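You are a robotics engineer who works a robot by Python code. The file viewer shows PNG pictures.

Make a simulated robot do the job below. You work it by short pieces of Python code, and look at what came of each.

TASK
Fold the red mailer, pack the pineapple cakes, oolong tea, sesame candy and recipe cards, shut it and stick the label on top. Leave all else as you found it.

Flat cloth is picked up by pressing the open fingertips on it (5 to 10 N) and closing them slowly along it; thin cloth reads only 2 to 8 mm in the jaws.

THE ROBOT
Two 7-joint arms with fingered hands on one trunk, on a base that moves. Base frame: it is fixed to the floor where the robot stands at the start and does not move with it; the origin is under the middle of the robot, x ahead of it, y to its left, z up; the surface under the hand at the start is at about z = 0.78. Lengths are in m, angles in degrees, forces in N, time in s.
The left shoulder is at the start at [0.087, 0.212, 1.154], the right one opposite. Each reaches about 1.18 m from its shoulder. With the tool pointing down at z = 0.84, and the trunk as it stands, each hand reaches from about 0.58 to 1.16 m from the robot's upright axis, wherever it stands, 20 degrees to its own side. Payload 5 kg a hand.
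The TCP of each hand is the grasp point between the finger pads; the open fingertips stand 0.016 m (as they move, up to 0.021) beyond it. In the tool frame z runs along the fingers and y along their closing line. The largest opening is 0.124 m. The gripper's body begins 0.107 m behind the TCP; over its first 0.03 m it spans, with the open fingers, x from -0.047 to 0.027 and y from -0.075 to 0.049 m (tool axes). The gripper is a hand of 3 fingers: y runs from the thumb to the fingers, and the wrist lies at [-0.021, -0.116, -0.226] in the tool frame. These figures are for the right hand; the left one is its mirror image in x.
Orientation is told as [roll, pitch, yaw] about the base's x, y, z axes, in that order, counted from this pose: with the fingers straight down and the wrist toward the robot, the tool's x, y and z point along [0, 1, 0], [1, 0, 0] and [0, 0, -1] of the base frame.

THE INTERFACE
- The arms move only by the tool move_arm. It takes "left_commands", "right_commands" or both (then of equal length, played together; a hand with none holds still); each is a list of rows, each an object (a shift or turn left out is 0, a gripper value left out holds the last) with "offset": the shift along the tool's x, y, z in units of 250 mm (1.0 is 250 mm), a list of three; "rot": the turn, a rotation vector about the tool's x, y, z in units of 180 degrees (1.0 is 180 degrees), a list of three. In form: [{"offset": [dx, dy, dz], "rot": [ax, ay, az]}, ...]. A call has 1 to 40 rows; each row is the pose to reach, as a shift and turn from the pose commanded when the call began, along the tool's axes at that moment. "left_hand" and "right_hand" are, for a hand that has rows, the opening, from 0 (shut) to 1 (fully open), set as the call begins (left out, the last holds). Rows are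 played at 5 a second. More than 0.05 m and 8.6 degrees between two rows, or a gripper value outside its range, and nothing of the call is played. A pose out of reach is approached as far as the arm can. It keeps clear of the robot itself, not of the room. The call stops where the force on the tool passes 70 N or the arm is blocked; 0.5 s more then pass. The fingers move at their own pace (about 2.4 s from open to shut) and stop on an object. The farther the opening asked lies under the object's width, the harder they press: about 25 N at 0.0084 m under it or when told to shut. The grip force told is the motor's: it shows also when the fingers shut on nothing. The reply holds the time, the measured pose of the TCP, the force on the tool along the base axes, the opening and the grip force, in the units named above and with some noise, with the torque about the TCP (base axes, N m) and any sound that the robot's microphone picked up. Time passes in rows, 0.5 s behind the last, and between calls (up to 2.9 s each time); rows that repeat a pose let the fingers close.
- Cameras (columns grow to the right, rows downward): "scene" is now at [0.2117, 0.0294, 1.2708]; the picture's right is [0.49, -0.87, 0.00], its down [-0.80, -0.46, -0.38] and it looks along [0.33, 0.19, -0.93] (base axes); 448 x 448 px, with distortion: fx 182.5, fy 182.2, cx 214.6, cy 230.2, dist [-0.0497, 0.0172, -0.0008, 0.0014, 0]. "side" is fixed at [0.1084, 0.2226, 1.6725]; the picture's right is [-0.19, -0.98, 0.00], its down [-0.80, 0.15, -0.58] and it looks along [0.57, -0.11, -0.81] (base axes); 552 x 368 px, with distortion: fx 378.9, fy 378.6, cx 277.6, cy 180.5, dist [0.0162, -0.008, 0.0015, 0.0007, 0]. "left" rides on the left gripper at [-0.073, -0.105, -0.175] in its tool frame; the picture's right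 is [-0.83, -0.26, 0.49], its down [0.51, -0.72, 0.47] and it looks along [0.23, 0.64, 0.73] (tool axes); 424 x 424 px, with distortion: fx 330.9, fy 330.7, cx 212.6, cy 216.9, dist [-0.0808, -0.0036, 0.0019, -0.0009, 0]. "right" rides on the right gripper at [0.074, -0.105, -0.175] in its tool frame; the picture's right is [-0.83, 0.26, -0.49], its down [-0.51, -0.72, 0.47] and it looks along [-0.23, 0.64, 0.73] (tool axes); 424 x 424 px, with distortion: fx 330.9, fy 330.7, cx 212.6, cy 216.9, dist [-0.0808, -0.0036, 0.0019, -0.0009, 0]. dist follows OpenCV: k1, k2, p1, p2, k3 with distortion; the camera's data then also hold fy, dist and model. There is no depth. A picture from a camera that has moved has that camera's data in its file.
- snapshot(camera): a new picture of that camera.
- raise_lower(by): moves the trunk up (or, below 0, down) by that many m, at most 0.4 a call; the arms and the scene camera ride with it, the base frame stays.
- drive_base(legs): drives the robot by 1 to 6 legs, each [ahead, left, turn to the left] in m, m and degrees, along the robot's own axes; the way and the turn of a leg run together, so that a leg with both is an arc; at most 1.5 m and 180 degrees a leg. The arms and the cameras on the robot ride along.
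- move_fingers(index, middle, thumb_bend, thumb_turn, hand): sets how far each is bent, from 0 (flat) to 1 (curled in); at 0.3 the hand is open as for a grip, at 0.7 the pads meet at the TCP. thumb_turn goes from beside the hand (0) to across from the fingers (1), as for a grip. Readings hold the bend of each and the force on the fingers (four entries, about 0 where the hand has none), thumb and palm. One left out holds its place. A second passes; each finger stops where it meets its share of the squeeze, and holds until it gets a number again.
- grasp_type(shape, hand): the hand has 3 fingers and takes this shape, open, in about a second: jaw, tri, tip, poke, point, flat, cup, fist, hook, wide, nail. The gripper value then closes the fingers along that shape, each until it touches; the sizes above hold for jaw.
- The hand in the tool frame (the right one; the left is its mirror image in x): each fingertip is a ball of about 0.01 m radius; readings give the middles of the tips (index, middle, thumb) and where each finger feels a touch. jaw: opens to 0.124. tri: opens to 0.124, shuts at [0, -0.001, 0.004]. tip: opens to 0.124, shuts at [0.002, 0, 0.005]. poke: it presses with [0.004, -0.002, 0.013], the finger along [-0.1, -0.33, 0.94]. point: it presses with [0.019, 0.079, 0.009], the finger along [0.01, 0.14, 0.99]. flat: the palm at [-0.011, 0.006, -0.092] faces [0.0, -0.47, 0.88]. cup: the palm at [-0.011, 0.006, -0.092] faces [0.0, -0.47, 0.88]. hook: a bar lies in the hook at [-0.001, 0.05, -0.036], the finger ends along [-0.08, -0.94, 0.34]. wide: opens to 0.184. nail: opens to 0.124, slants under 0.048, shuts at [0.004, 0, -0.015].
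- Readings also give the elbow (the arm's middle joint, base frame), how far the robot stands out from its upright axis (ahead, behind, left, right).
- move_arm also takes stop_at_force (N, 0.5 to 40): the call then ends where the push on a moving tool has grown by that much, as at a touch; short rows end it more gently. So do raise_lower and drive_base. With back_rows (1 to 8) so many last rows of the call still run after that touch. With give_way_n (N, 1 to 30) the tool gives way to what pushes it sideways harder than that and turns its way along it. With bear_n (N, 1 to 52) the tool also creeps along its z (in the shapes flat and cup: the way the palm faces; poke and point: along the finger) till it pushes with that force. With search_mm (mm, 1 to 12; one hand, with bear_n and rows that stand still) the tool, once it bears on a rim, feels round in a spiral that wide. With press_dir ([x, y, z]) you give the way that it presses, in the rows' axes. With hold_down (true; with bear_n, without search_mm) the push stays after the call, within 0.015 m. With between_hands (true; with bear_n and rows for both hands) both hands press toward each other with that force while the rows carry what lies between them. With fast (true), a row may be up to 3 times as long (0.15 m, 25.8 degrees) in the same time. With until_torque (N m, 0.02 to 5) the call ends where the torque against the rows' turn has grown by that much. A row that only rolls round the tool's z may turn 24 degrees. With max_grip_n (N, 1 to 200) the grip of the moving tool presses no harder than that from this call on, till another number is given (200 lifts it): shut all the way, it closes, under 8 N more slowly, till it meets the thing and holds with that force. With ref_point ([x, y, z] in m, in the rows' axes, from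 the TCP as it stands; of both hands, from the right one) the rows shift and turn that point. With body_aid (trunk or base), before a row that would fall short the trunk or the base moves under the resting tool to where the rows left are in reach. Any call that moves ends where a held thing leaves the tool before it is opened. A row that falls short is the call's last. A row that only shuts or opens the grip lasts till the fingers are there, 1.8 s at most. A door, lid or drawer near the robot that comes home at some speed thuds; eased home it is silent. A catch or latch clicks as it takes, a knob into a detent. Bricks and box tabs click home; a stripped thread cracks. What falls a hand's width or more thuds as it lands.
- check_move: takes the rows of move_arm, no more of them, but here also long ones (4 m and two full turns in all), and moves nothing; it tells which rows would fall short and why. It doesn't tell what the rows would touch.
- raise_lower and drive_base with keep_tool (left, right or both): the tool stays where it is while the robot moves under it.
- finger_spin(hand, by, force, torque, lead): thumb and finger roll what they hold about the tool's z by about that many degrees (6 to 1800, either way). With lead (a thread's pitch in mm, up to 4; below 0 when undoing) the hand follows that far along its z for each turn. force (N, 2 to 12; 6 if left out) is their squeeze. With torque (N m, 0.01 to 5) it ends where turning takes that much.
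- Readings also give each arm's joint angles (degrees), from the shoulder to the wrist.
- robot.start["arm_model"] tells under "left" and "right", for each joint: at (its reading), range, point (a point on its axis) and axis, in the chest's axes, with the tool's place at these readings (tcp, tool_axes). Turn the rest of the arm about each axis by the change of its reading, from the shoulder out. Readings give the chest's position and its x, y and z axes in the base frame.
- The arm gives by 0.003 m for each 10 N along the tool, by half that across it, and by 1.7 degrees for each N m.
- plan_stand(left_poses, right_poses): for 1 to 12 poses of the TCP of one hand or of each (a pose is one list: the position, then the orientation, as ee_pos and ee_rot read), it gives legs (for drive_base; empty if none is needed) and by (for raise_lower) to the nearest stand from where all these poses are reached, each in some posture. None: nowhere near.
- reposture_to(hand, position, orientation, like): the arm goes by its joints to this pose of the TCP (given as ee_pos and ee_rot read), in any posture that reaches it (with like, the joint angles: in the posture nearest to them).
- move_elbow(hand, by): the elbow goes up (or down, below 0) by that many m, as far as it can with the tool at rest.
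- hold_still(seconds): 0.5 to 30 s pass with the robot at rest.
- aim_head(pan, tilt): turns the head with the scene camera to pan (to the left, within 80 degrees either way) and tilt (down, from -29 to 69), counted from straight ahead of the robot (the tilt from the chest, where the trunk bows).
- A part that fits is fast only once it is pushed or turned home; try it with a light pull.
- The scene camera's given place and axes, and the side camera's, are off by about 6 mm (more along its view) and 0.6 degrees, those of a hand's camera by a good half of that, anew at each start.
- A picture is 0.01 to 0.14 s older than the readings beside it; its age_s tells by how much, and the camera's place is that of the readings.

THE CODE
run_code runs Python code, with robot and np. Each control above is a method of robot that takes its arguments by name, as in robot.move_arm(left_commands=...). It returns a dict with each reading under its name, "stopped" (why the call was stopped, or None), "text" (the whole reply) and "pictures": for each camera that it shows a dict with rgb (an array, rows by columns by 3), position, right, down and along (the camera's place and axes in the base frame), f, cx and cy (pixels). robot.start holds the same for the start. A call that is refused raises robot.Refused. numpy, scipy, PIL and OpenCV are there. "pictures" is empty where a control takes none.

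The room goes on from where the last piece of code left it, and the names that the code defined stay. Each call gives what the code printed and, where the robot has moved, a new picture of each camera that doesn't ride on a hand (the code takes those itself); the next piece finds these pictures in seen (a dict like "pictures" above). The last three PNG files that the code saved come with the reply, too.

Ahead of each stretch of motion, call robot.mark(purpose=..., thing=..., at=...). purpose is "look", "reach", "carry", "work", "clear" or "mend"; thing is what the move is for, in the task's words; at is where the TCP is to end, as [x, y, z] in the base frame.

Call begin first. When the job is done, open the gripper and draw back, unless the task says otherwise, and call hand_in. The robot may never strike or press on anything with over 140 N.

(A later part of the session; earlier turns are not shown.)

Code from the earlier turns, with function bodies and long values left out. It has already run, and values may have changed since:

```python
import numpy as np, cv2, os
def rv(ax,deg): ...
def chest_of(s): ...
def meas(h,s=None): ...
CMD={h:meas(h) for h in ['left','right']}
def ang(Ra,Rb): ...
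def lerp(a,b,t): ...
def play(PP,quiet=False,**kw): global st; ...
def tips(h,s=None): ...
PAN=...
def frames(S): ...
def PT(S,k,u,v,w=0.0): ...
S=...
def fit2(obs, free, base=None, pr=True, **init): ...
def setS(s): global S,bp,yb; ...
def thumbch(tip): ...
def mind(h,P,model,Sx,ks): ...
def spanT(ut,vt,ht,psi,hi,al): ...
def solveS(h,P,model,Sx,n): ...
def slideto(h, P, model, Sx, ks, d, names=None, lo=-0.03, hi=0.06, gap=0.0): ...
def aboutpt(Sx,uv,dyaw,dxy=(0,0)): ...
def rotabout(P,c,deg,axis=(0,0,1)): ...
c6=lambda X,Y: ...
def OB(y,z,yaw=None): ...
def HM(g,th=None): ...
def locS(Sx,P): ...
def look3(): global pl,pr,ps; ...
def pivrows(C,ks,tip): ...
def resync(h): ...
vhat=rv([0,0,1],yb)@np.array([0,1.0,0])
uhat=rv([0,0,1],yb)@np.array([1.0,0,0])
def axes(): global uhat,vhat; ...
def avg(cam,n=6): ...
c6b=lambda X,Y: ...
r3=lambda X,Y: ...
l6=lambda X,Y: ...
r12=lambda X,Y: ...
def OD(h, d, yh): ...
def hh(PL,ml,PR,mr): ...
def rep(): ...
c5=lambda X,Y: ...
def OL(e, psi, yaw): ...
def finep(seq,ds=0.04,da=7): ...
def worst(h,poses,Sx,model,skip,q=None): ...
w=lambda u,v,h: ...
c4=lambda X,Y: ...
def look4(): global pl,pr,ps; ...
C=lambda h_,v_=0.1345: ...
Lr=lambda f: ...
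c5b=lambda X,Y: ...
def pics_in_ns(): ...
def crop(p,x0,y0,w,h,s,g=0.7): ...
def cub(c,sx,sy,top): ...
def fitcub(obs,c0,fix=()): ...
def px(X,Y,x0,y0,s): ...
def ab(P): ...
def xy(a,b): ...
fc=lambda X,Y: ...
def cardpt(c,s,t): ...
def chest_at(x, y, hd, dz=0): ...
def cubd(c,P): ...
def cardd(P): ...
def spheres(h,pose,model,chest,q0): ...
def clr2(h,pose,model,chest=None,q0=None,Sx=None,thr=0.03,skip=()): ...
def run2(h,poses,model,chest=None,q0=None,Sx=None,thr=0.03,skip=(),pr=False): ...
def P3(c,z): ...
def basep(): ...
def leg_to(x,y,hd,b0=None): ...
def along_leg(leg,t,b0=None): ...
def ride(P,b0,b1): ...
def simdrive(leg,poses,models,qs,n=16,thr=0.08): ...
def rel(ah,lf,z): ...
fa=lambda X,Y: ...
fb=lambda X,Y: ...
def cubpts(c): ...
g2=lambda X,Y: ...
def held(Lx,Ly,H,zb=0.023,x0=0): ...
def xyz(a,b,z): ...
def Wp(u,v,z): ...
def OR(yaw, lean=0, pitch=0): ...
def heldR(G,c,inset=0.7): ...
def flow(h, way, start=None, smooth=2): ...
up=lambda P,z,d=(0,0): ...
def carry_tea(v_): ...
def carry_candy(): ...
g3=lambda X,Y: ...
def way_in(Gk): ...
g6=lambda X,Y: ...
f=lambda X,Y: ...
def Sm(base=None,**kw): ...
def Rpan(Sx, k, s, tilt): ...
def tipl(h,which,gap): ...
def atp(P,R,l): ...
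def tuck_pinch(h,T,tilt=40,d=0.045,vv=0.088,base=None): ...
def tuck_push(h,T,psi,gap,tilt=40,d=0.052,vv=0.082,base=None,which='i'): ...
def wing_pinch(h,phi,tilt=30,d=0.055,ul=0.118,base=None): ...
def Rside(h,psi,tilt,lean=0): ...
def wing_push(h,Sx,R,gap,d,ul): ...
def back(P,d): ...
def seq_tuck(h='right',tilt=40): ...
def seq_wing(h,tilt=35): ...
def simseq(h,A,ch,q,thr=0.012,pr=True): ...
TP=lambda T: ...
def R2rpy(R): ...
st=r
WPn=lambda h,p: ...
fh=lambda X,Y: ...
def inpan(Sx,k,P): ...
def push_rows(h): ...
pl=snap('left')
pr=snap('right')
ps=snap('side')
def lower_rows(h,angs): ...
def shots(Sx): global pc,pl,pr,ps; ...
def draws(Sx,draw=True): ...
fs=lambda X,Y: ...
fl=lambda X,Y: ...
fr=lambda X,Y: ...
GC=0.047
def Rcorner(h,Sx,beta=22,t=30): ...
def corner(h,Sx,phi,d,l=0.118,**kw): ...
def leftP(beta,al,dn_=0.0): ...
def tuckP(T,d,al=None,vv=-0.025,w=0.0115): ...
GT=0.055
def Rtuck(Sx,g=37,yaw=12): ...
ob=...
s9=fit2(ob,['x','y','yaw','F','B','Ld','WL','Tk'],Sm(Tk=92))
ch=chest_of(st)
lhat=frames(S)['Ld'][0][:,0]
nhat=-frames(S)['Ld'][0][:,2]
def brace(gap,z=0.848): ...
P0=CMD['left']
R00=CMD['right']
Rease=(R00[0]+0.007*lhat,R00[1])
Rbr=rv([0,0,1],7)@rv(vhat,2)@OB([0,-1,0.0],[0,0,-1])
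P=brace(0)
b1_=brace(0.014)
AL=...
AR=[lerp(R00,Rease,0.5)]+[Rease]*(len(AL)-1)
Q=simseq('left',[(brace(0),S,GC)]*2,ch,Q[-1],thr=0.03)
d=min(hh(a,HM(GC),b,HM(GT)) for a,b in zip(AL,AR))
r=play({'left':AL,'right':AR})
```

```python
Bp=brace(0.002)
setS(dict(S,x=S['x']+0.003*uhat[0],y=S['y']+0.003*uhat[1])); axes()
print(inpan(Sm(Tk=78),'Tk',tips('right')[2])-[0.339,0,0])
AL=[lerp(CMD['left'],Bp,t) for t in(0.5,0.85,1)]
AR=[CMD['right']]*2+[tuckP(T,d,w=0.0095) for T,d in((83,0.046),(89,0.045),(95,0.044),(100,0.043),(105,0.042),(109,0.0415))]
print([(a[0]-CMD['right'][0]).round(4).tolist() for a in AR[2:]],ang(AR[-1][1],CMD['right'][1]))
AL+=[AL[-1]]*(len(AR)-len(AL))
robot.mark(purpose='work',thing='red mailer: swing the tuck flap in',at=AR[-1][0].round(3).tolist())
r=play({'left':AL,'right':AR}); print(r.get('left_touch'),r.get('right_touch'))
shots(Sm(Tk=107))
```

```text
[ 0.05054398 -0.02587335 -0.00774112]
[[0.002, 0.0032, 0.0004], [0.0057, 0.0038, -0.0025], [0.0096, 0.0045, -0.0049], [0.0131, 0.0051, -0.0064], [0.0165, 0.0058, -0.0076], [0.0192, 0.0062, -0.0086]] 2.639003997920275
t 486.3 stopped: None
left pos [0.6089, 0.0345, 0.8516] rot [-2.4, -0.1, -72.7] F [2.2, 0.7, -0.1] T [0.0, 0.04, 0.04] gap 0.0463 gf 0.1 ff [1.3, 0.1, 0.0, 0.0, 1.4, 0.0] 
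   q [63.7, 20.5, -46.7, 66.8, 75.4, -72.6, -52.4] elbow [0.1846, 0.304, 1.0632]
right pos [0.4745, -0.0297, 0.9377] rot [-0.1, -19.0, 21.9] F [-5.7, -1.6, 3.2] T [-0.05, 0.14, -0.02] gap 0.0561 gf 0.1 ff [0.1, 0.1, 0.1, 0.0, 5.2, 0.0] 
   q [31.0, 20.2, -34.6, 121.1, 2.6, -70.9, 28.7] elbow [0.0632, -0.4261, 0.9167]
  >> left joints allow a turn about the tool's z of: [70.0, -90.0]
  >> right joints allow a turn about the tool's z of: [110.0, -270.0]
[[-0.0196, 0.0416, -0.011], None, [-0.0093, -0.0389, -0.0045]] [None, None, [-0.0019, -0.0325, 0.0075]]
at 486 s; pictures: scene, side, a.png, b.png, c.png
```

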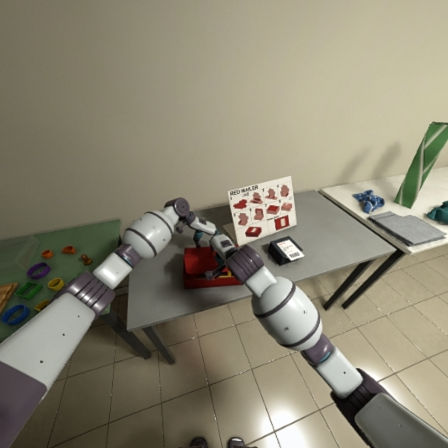

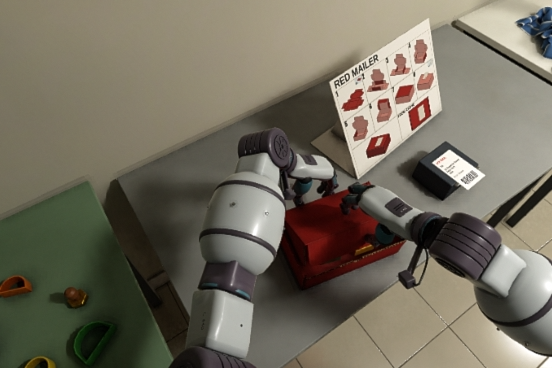

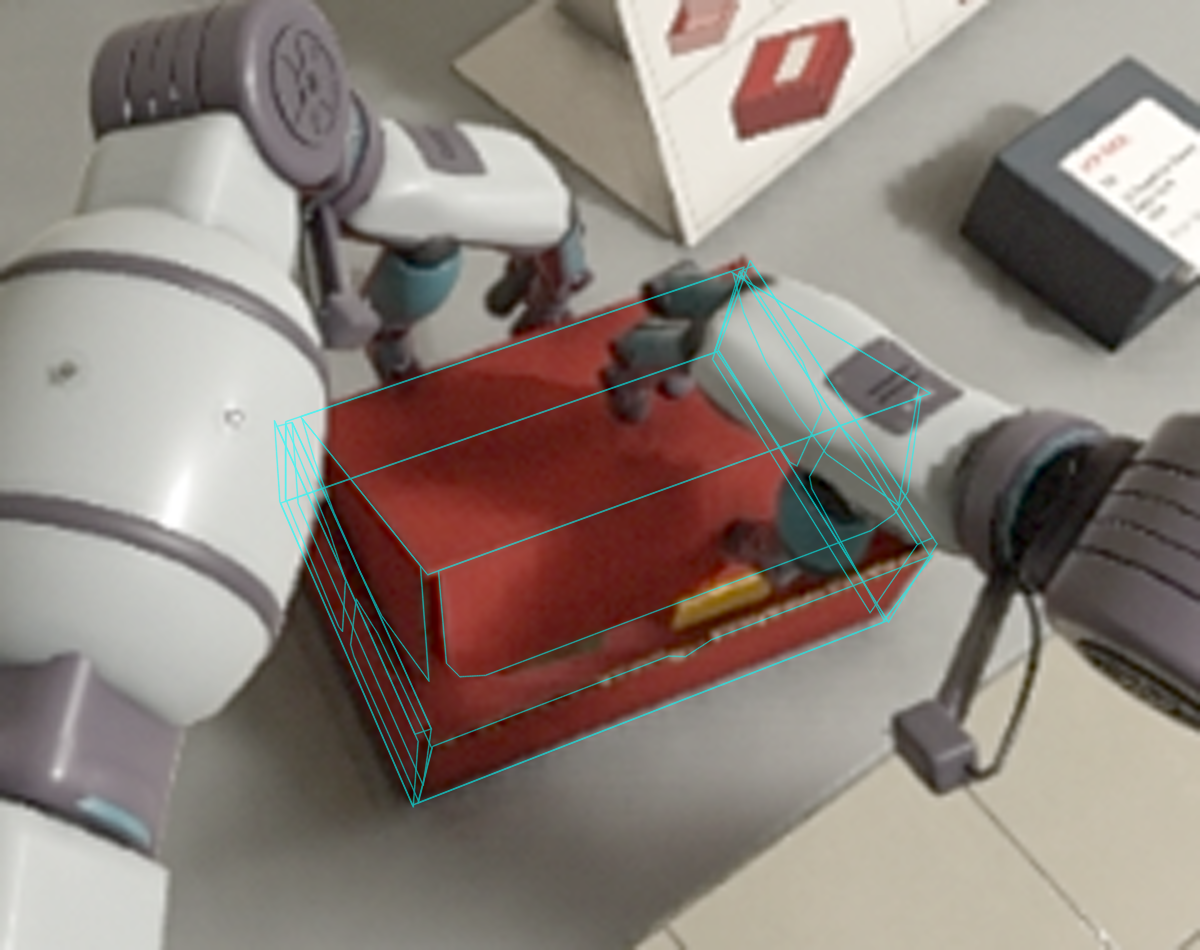

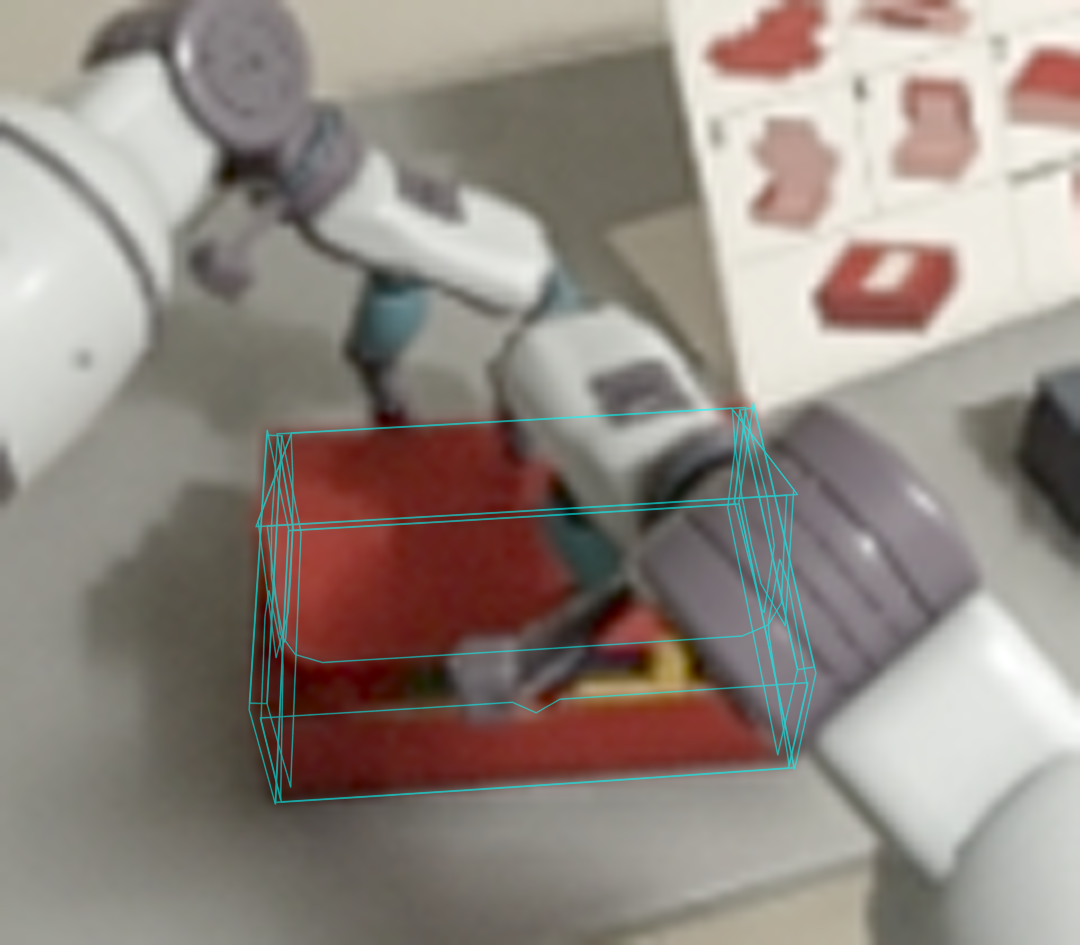

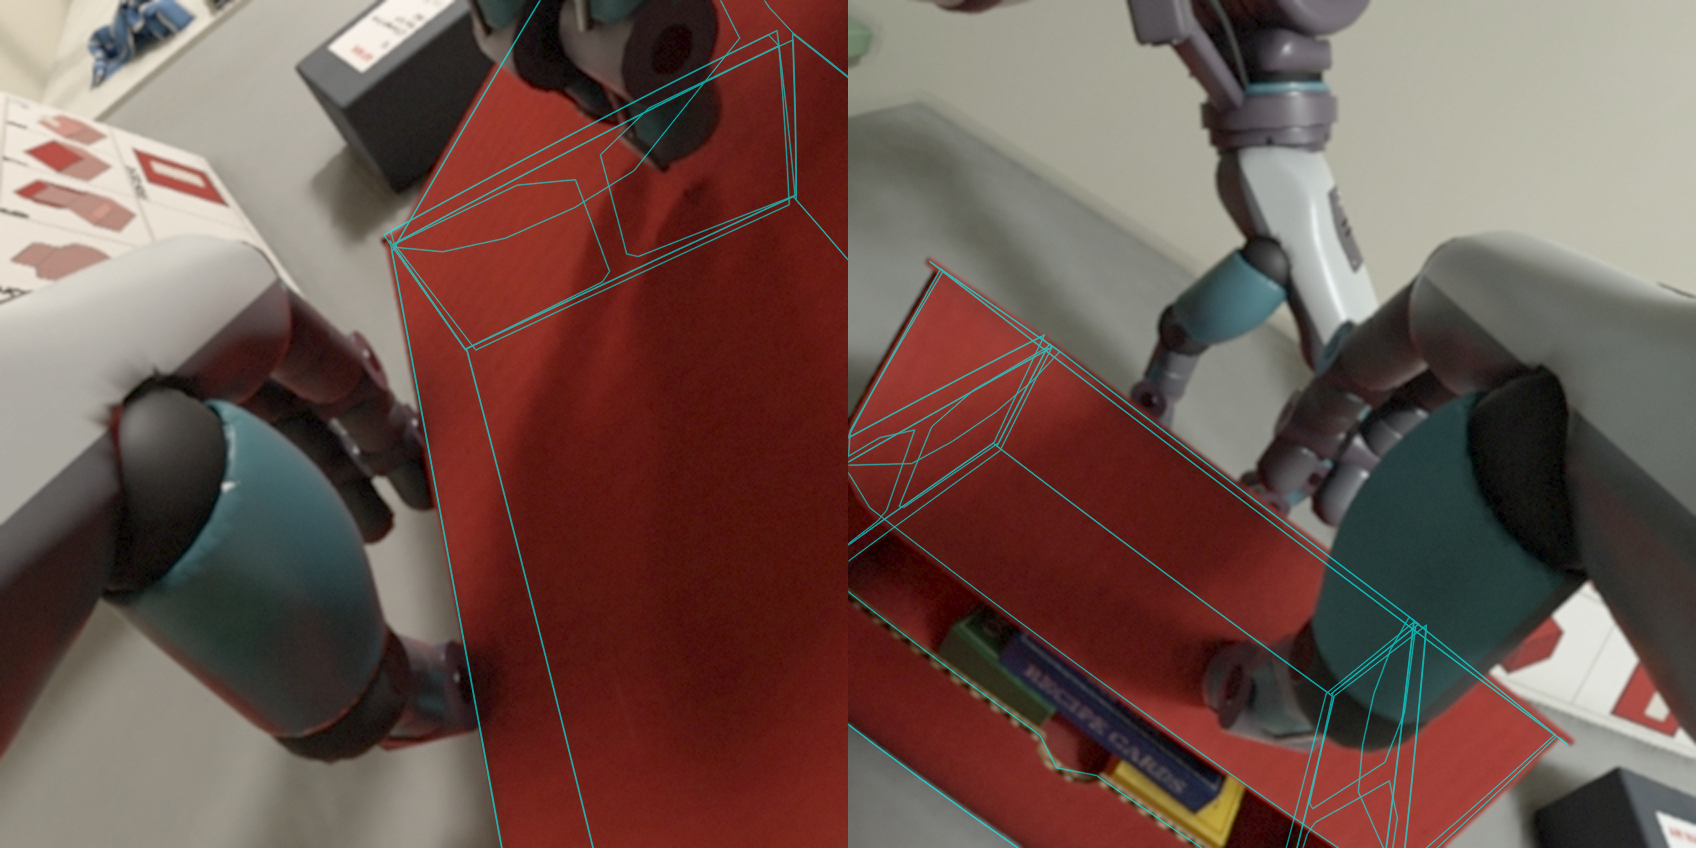

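```python
robot.mark(purpose='work',thing='red mailer: tuck the flap in behind the front wall',at=tuckP(107,0.0415,21,w=0.0095)[0].round(3).tolist())
r=play({'right':[tuckP(T,0.0415,a,w=0.0095) for T,a in((109,31),(109,28.5),(108,26),(108,23.5),(107,21.5),(106,20))]},stop_at_force=6); print(r.get('right_touch'),r['left_finger forces'] if 'left_finger forces' in r else '')
shots(Sm(Tk=105,al=21))
```

```text
t 488.3 stopped: None
right pos [0.46, -0.0325, 0.9069] rot [0.1, -32.5, 22.0] F [-3.2, 0.9, 2.7] T [-0.03, 0.17, -0.04] gap 0.0557 gf 0.0 ff [0.1, 0.0, 0.0, 0.0, 3.5, 0.0] 
   q [20.4, 21.7, -34.1, 121.2, -11.5, -50.3, 34.2] elbow [-0.0168, -0.4479, 0.9007]
  >> right joints allow a turn about the tool's z of: [40.0, -300.0]
[None, None, [-0.0009, -0.0314, 0.0086]] [1.1, 0.0, 0.0, 0.0, 1.4, 0.0]
at 488 s; pictures: scene, side, a.png, b.png, c.png
```

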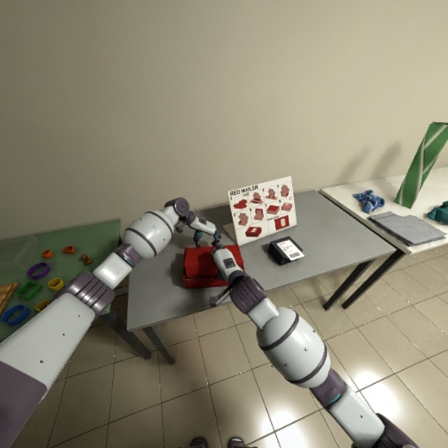

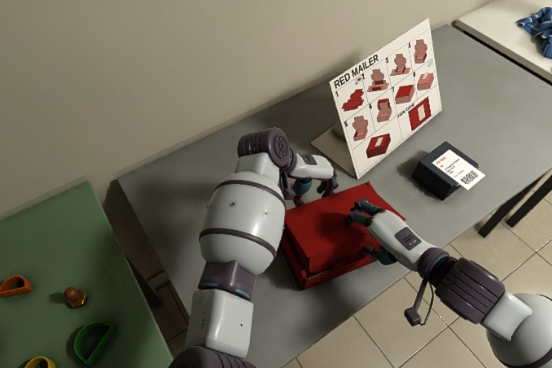

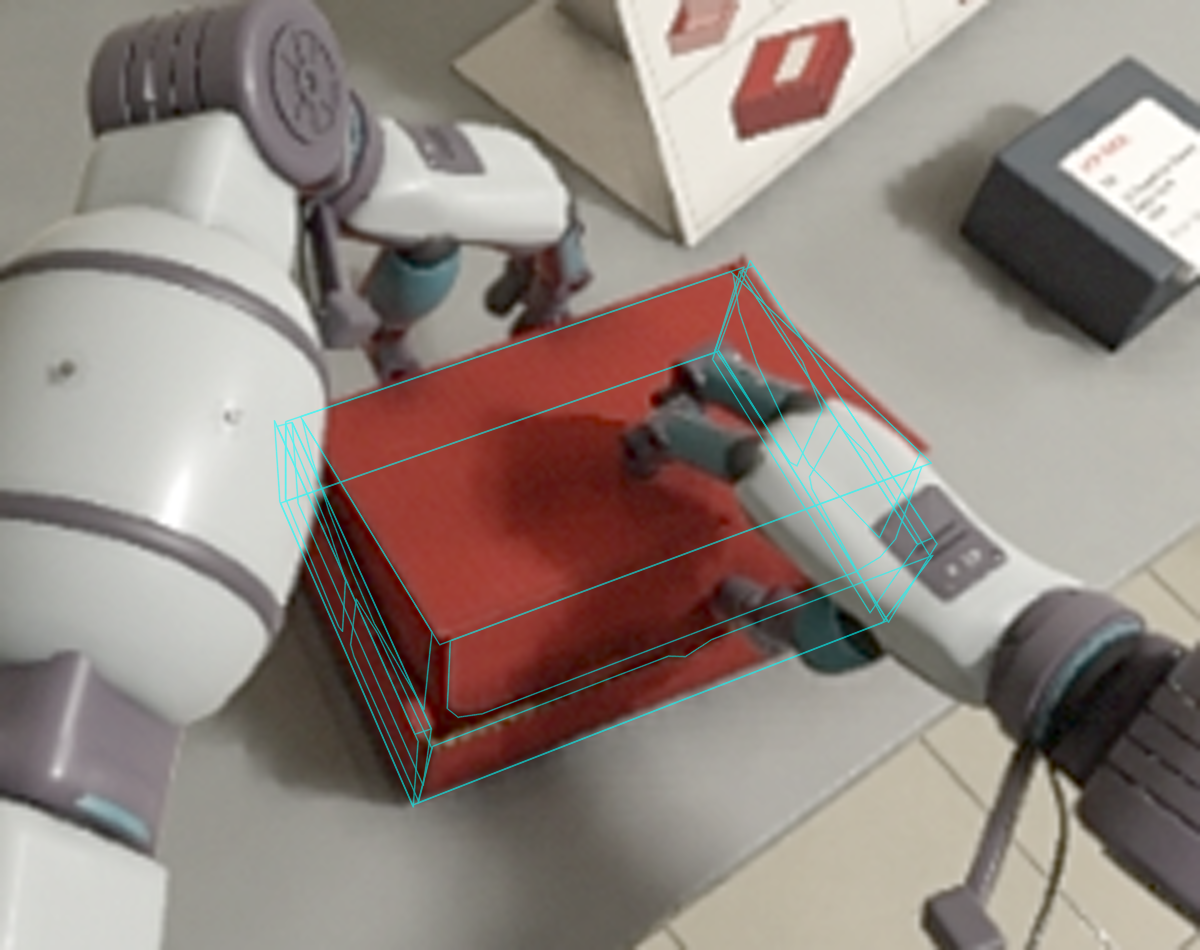

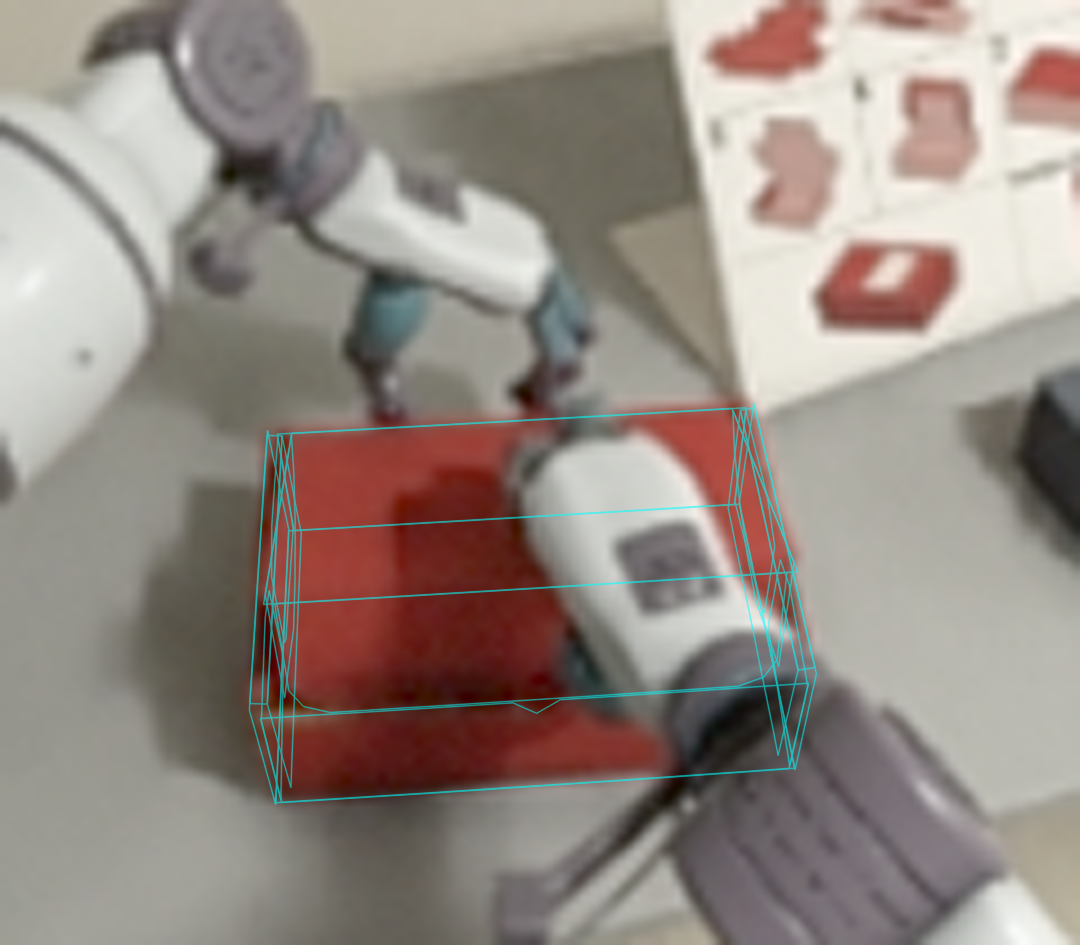

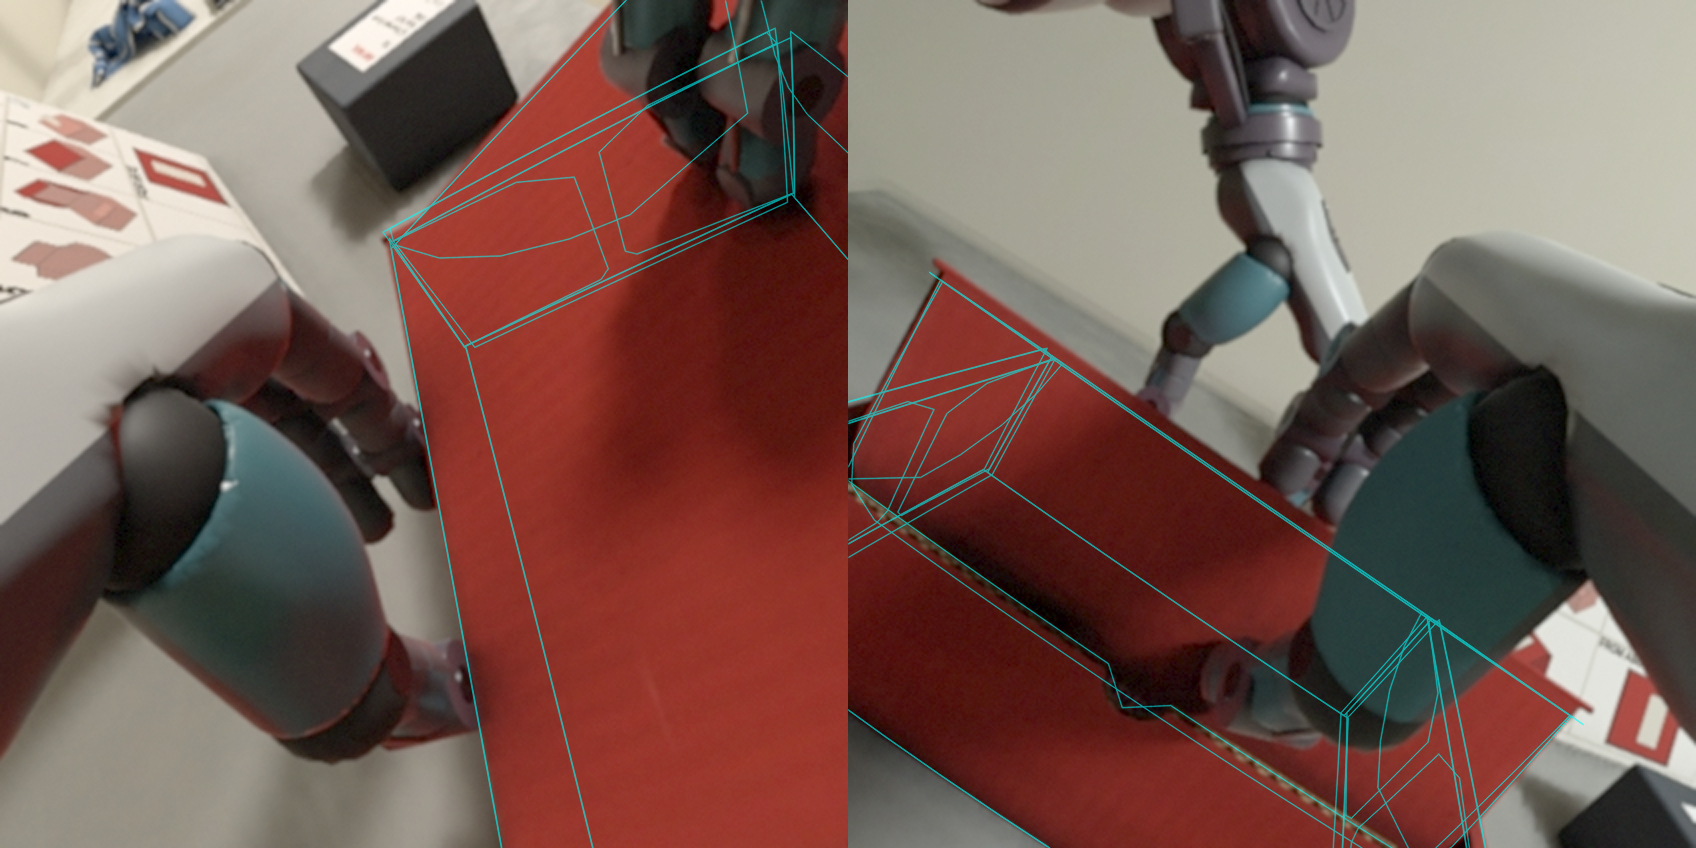

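```python
Sx=Sm(al=22,Tk=105)
shots(Sx); draws(Sx,draw=False)
print(PAN)
```

```text
{'base': (None, None, None, [(-0.0866, -0.1302), (0.0866, -0.1302), (0.0866, 0.1302), (-0.0866, 0.1302)]), 'F': ('base', (-0.0866, 0), (0, 1, 0), [(-0.0866, 0.1273), (-0.1696, 0.1273), (-0.1696, 0.011), (-0.1586, 0), (-0.1696, -0.011), (-0.1696, -0.1273), (-0.0866, -0.1273)]), 'B': ('base', (0.0866, 0), (0, -1, 0), [(0.0866, -0.1273), (0.1696, -0.1273), (0.1696, 0.1273), (0.0866, 0.1273)]), 'eFL': ('F', (0, 0.1273), (1, 0, 0), [(-0.167, 0.1273), (-0.1635, 0.186), (-0.152, 0.209), (-0.094, 0.209), (-0.0895, 0.204), (-0.0895, 0.1273)]), 'eFR': ('F', (0, -0.1273), (-1, 0, 0), [(-0.0895, -0.1273), (-0.0895, -0.204), (-0.094, -0.209), (-0.152, -0.209), (-0.1635, -0.186), (-0.167, -0.1273)]), 'eBL': ('B', (0, 0.1273), (1, 0, 0), [(0.0895, 0.1273), (0.0895, 0.204), (0.094, 0.209), (0.152, 0.209), (0.1635, 0.186), (0.167, 0.1273)]), 'eBR': ('B', (0, -0.1273), (-1, 0, 0), [(0.167, -0.1273), (0.1635, -0.186), (0.152, -0.209), (0.094, -0.209), (0.0895, -0.204), (0.0895, -0.1273)]), 'Ld': ('B', (0.1696, 0), (0, -1, 0), [(0.1696, -0.1195), (0.339, -0.1195), (0.339, 0.1195), (0.1696, 0.1195)]), 'WL': ('Ld', (0, 0.1195), (1, 0, 0), [(0.172, 0.1195), (0.178, 0.14), (0.195, 0.162), (0.22, 0.181), (0.245, 0.1935), (0.305, 0.1935), (0.331, 0.1195)]), 'WR': ('Ld', (0, -0.1195), (-1, 0, 0), [(0.331, -0.1195), (0.305, -0.1935), (0.245, -0.1935), (0.22, -0.181), (0.195, -0.162), (0.178, -0.14), (0.172, -0.1195)]), 'Tk': ('Ld', (0.339, 0), (0, -1, 0), [(0.339, -0.1146), (0.398, -0.1146), (0.41, -0.109), (0.4155, -0.097), (0.4155, 0.097), (0.41, 0.109), (0.398, 0.1146), (0.339, 0.1146)]), 'SL': ('base', (0, 0.1302), (1, 0, 0), [(0.0875, 0.1302), (0.0875, 0.2145), (-0.0875, 0.2145), (-0.0875, 0.1302)]), 'TL': ('SL',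 (0, 0.2145), (1, 0, 0), [(0.084, 0.2145), (0.084, 0.2225), (-0.084, 0.2225), (-0.084, 0.2145)]), 'IL': ('TL', (0, 0.2225), (1, 0, 0), [(0.084, 0.2225), (0.081, 0.3015), (-0.081, 0.3015), (-0.084, 0.2225)]), 'SR': ('base', (0, -0.1302), (-1, 0, 0), [(-0.0875, -0.1302), (-0.0875, -0.2145), (0.0875, -0.2145), (0.0875, -0.1302)]), 'TR': ('SR', (0, -0.2145), (-1, 0, 0), [(-0.084, -0.2145), (-0.084, -0.2225), (0.084, -0.2225), (0.084, -0.2145)]), 'IR': ('TR', (0, -0.2225), (-1, 0, 0), [(-0.084, -0.2225), (-0.081, -0.3015), (0.081, -0.3015), (0.084, -0.2225)])}
at 488 s; pictures: a.png, b.png, c.png
```

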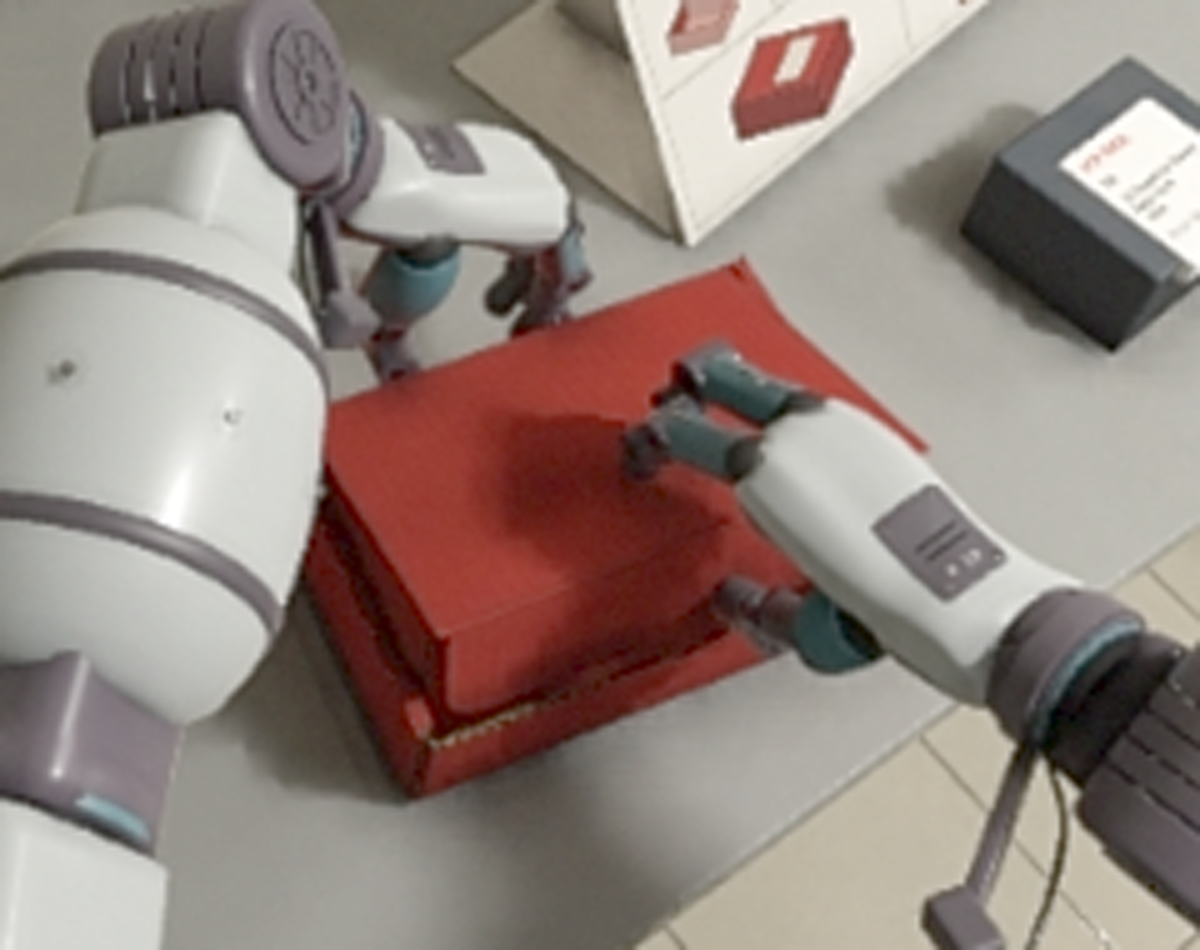

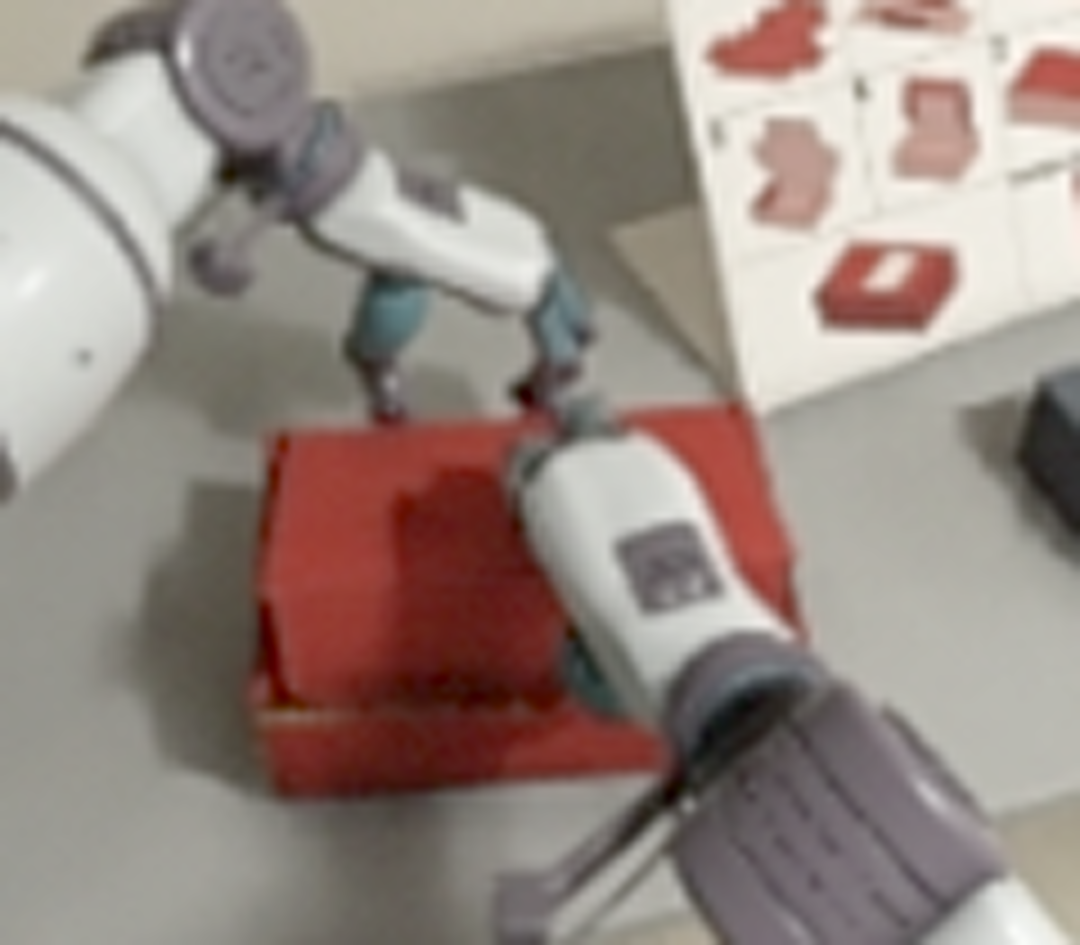

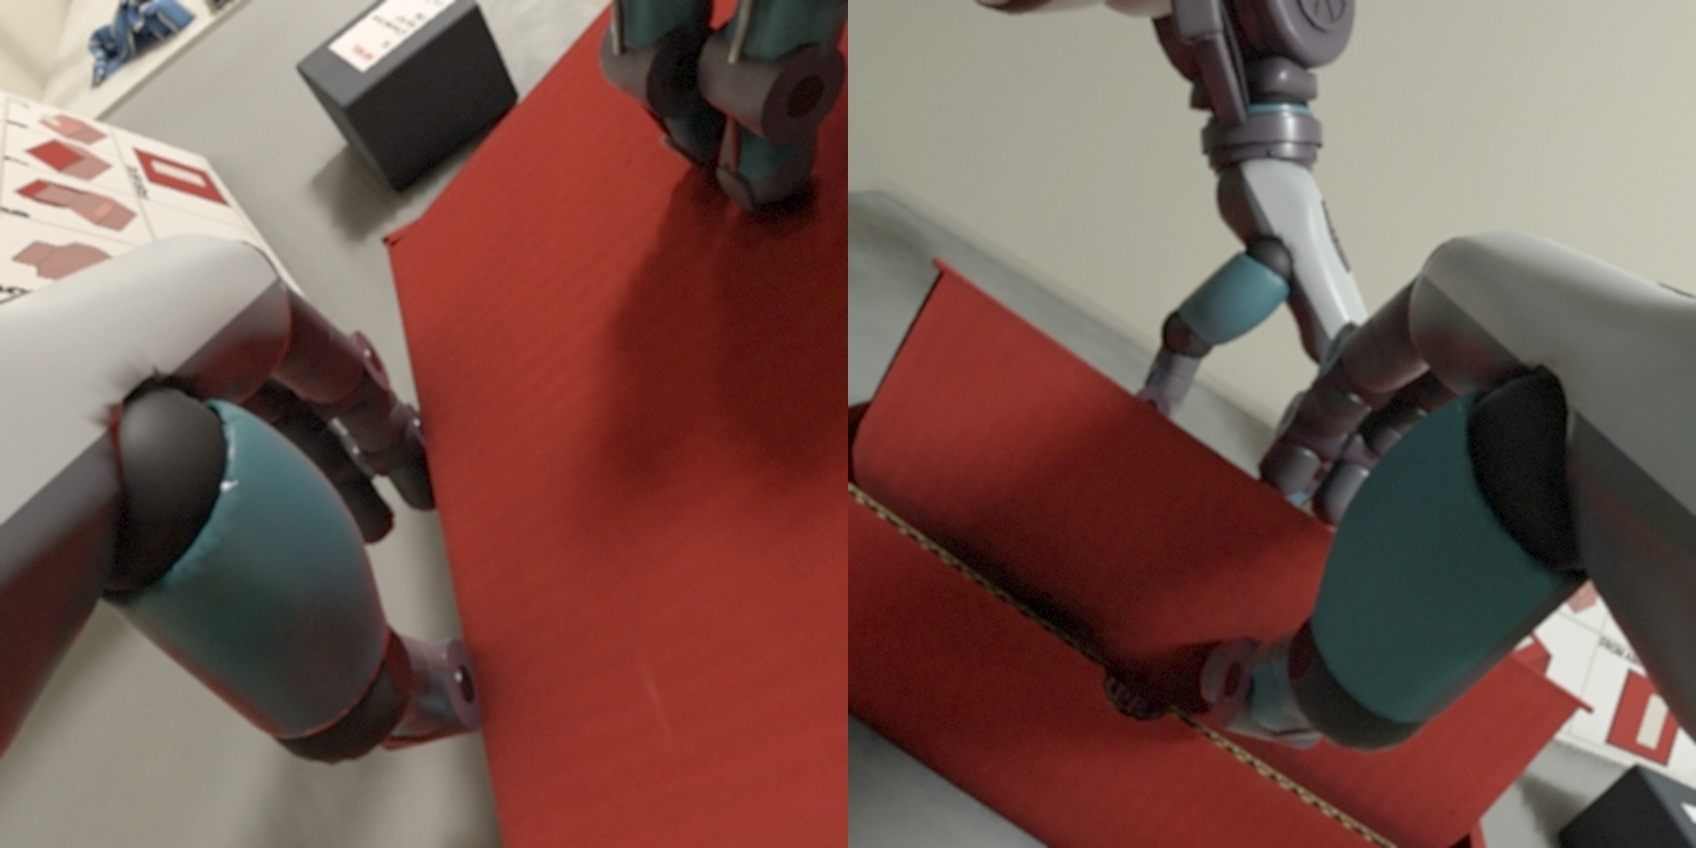

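```python
m=meas('right')
for a in (20,21,22):
    R,t=frames(Sm(al=a))['Ld']
    for w in 'imt':
        p=m[0]+m[1]@tipl('right',w,GT); q=(p-t)@R; print(a,w,(q-np.array([0.1696,0,0])).round(4))
```

```text
20 i [ 0.1238 -0.0016 -0.0161]
20 m [ 0.1189 -0.0261 -0.0179]
20 t [ 0.1676 -0.0236  0.0413]
21 i [ 0.124  -0.0016 -0.014 ]
21 m [ 0.1192 -0.0261 -0.0158]
21 t [ 0.1668 -0.0236  0.0443]
22 i [ 0.1243 -0.0016 -0.0118]
22 m [ 0.1195 -0.0261 -0.0137]
22 t [ 0.166  -0.0236  0.0472]
at 488 s; pictures: none, as the robot has not moved
```

```python
def closeP(a,g,l=0.1243,v=-0.0016,w=-0.0115):
    Sx=Sm(al=a); return atp(PT(Sx,'Ld',0.1696+l,v,w),Rtuck(Sx,g),tipl('right','i',GT))
def Tfit(a):
    # tuck angle so that it touches the top of the front wall
    top=PT(S,'F',-0.1696,0,0.0025)
    Ts=np.arange(70,125,0.5); return Ts[np.argmin([abs(inpan(Sm(al=a,Tk=T),'Tk',top)[2]) for T in Ts])]
AG=[(21.3,41),(20.7,47),(20,53),(19,59),(17.5,65),(15.5,70),(13.5,74),(11.5,77),(9.5,79),(7.5,81),(5.5,82.5),(3.5,84),(1.5,85),(0,86),(-1,86)]
q=None
for a,g in AG:
    Sx=Sm(al=a,Tk=Tfit(a)); P=closeP(a,g); b,q,e=clr2('right',P,HM(GT),None,q,Sx,0.02); print(a,g,Tfit(a),P[0].round(3),q.round().astype(int),b,round(e,4))
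print(np.linalg.norm(closeP(*AG[0])[0]-CMD['right'][0]),ang(closeP(*AG[0])[1],CMD['right'][1]))
```

```text
21.3 41 96.0 [ 0.458 -0.033  0.908] [ 23  22 -35 122  -7 -57  32] {'F': ('th0_0', 0.011), 'Ld': ('idx0_0', -0.0), 'Tk': ('th0_0', -0.005)} 0.0
20.7 47 95.5 [ 0.456 -0.034  0.91 ] [ 26  22 -35 122  -2 -64  31] {'F': ('th0_0', 0.017), 'Ld': ('idx0_0', -0.0), 'Tk': ('th0_0', -0.0)} 0.0
20 53 95.0 [ 0.455 -0.034  0.912] [ 29  21 -36 121   2 -71  30] {'Ld': ('idx0_0', -0.0), 'Tk': ('th0_0', 0.004)} 0.0
19 59 94.5 [ 0.454 -0.034  0.914] [ 32  20 -35 120   6 -77  28] {'Ld': ('idx0_0', -0.0), 'Tk': ('th0_0', 0.007)} 0.0
17.5 65 93.0 [ 0.452 -0.035  0.913] [ 34  20 -35 119   9 -82  28] {'Ld': ('idx0_0', -0.0), 'Tk': ('th0_0', 0.01)} 0.0
15.5 70 91.5 [ 0.451 -0.035  0.911] [ 35  19 -35 118  11 -85  27] {'Ld': ('idx0_0', -0.0), 'Tk': ('th0_0', 0.012)} 0.0
13.5 74 89.5 [ 0.449 -0.035  0.909] [ 36  19 -35 118  12 -86  27] {'Ld': ('idx0_0', -0.0), 'Tk': ('th0_0', 0.013)} 0.0
11.5 77 87.5 [ 0.448 -0.035  0.905] [ 36  18 -35 117  12 -87  27] {'Ld': ('idx0_0', -0.0), 'Tk': ('th0_0', 0.013)} 0.0
9.5 79 84.5 [ 0.447 -0.036  0.901] [ 35  19 -36 117  12 -86  27] {'Ld': ('idx0_0', -0.0), 'Tk': ('th0_0', 0.014)} 0.0
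7.5 81 81.0 [ 0.446 -0.036  0.897] [ 35  19 -36 117  12 -86  27] {'Ld': ('idx0_0', -0.0), 'Tk': ('th0_0', 0.014)} 0.0
5.5 82.5 75.5 [ 0.445 -0.036  0.892] [ 34  19 -36 117  12 -85  27] {'F': ('th0_0', 0.017), 'Ld': ('idx0_0', -0.0), 'Tk': ('th0_0', 0.015)} 0.0001
3.5 84 70.0 [ 0.444 -0.036  0.887] [ 34  19 -36 117  11 -84  27] {'F': ('th0_0', 0.014), 'Ld': ('idx0_0', -0.0), 'Tk': ('th0_0', 0.015)} 0.0001
1.5 85 70.0 [ 0.444 -0.036  0.882] [ 33  19 -36 117  10 -82  28] {'F': ('th0_0', 0.011), 'Ld': ('idx0_0', -0.0), 'Tk': ('th0_0', 0.016)} 0.0001
0 86 124.5 [ 0.443 -0.036  0.879] [ 33  20 -36 117  10 -81  28] {'F': ('th0_0', 0.009), 'Ld': ('idx0_0', -0.0), 'Tk': ('th0_0', 0.016)} 0.0
-1 86 124.5 [ 0.443 -0.036  0.876] [ 32  20 -36 117   9 -80  28] {'F': ('th0_0', 0.008), 'Ld': ('mid0_0', -0.0), 'Tk': ('th0_0', 0.016)} 0.0001
0.0031038764170812465 5.3000000000000185
at 488 s; pictures: none, as the robot has not moved
```

```python
AG=[(21.3,41),(20.7,47),(20,53),(19,59),(17.5,65),(15.5,70),(13.5,74),(11.5,77),(9.5,79),(7.5,80.5),(5.5,82),(3.5,83),(2,83.5),(0.5,84),(-0.5,84)]
PP=[closeP(a,g) for a,g in AG]
robot.mark(purpose='work',thing='lid of the red mailer',at=[float(x) for x in PP[-1][0]])
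r=play({'right':PP},stop_at_force=11)
print(r['text'][-600:])
print(st['right_finger forces'],st['left_finger forces'],tips('right').round(4))
Sx=Sm(al=0,Tk=90); shots(Sx); draws(Sx,draw=False)
```

```text
t 491.7 stopped: None
right pos [0.4437, -0.0351, 0.8764] rot [-0.2, -6.5, 22.1] F [-0.5, -0.3, 2.5] T [0.04, -0.04, -0.03] gap 0.0552 gf 0.0 ff [1.1, 0.4, 0.0, 0.1, 0.0, 0.0] 
   q [31.1, 19.9, -36.2, 117.6, 7.6, -78.5, 27.9] elbow [0.0623, -0.4254, 0.9156]
  >> right joints allow a turn about the tool's z of: [100.0, -240.0]
.0363, 0.0051], [-0.0152, 0.0369, 0.0055], [-0.0002, -0.0375, 0.0029]]
right_touch: [[0.0135, 0.0381, 0.017], [-0.0099, 0.0343, 0.0155], -]
right_joint angles: [31.1, 19.9, -36.2, 117.6, 7.6, -78.5, 27.9]
right_elbow: [0.0623, -0.4254, 0.9156]
right joints allow a turn about the tool's z of: [100.0, -240.0]
trunk travel left (down, up): [-0.529, 0.035]
robot x, y, heading: [-0.1669, -0.0942, 6.4]
stands out: [0.849, 0.26, 0.451, 0.442]
chest position: [-0.1543, -0.0916, 1.3514]
chest axes: [[0.9623, 0.1075, -0.2497], [-0.111, 0.9938, 0.0], [0.2482, 0.0277, 0.9683]]
head pan, tilt: [-0.1, 42.1]
[1.1, 0.4, 0.0, 0.1, 0.0, 0.0] [0.0, 0.0, 0.0, 0.0, 0.0, 0.0] [[ 0.475  -0.0147  0.8754]
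 [ 0.484  -0.0352  0.8752]
 [ 0.4096 -0.0492  0.8693]]
at 492 s; pictures: scene, side, a.png, b.png, c.png
```

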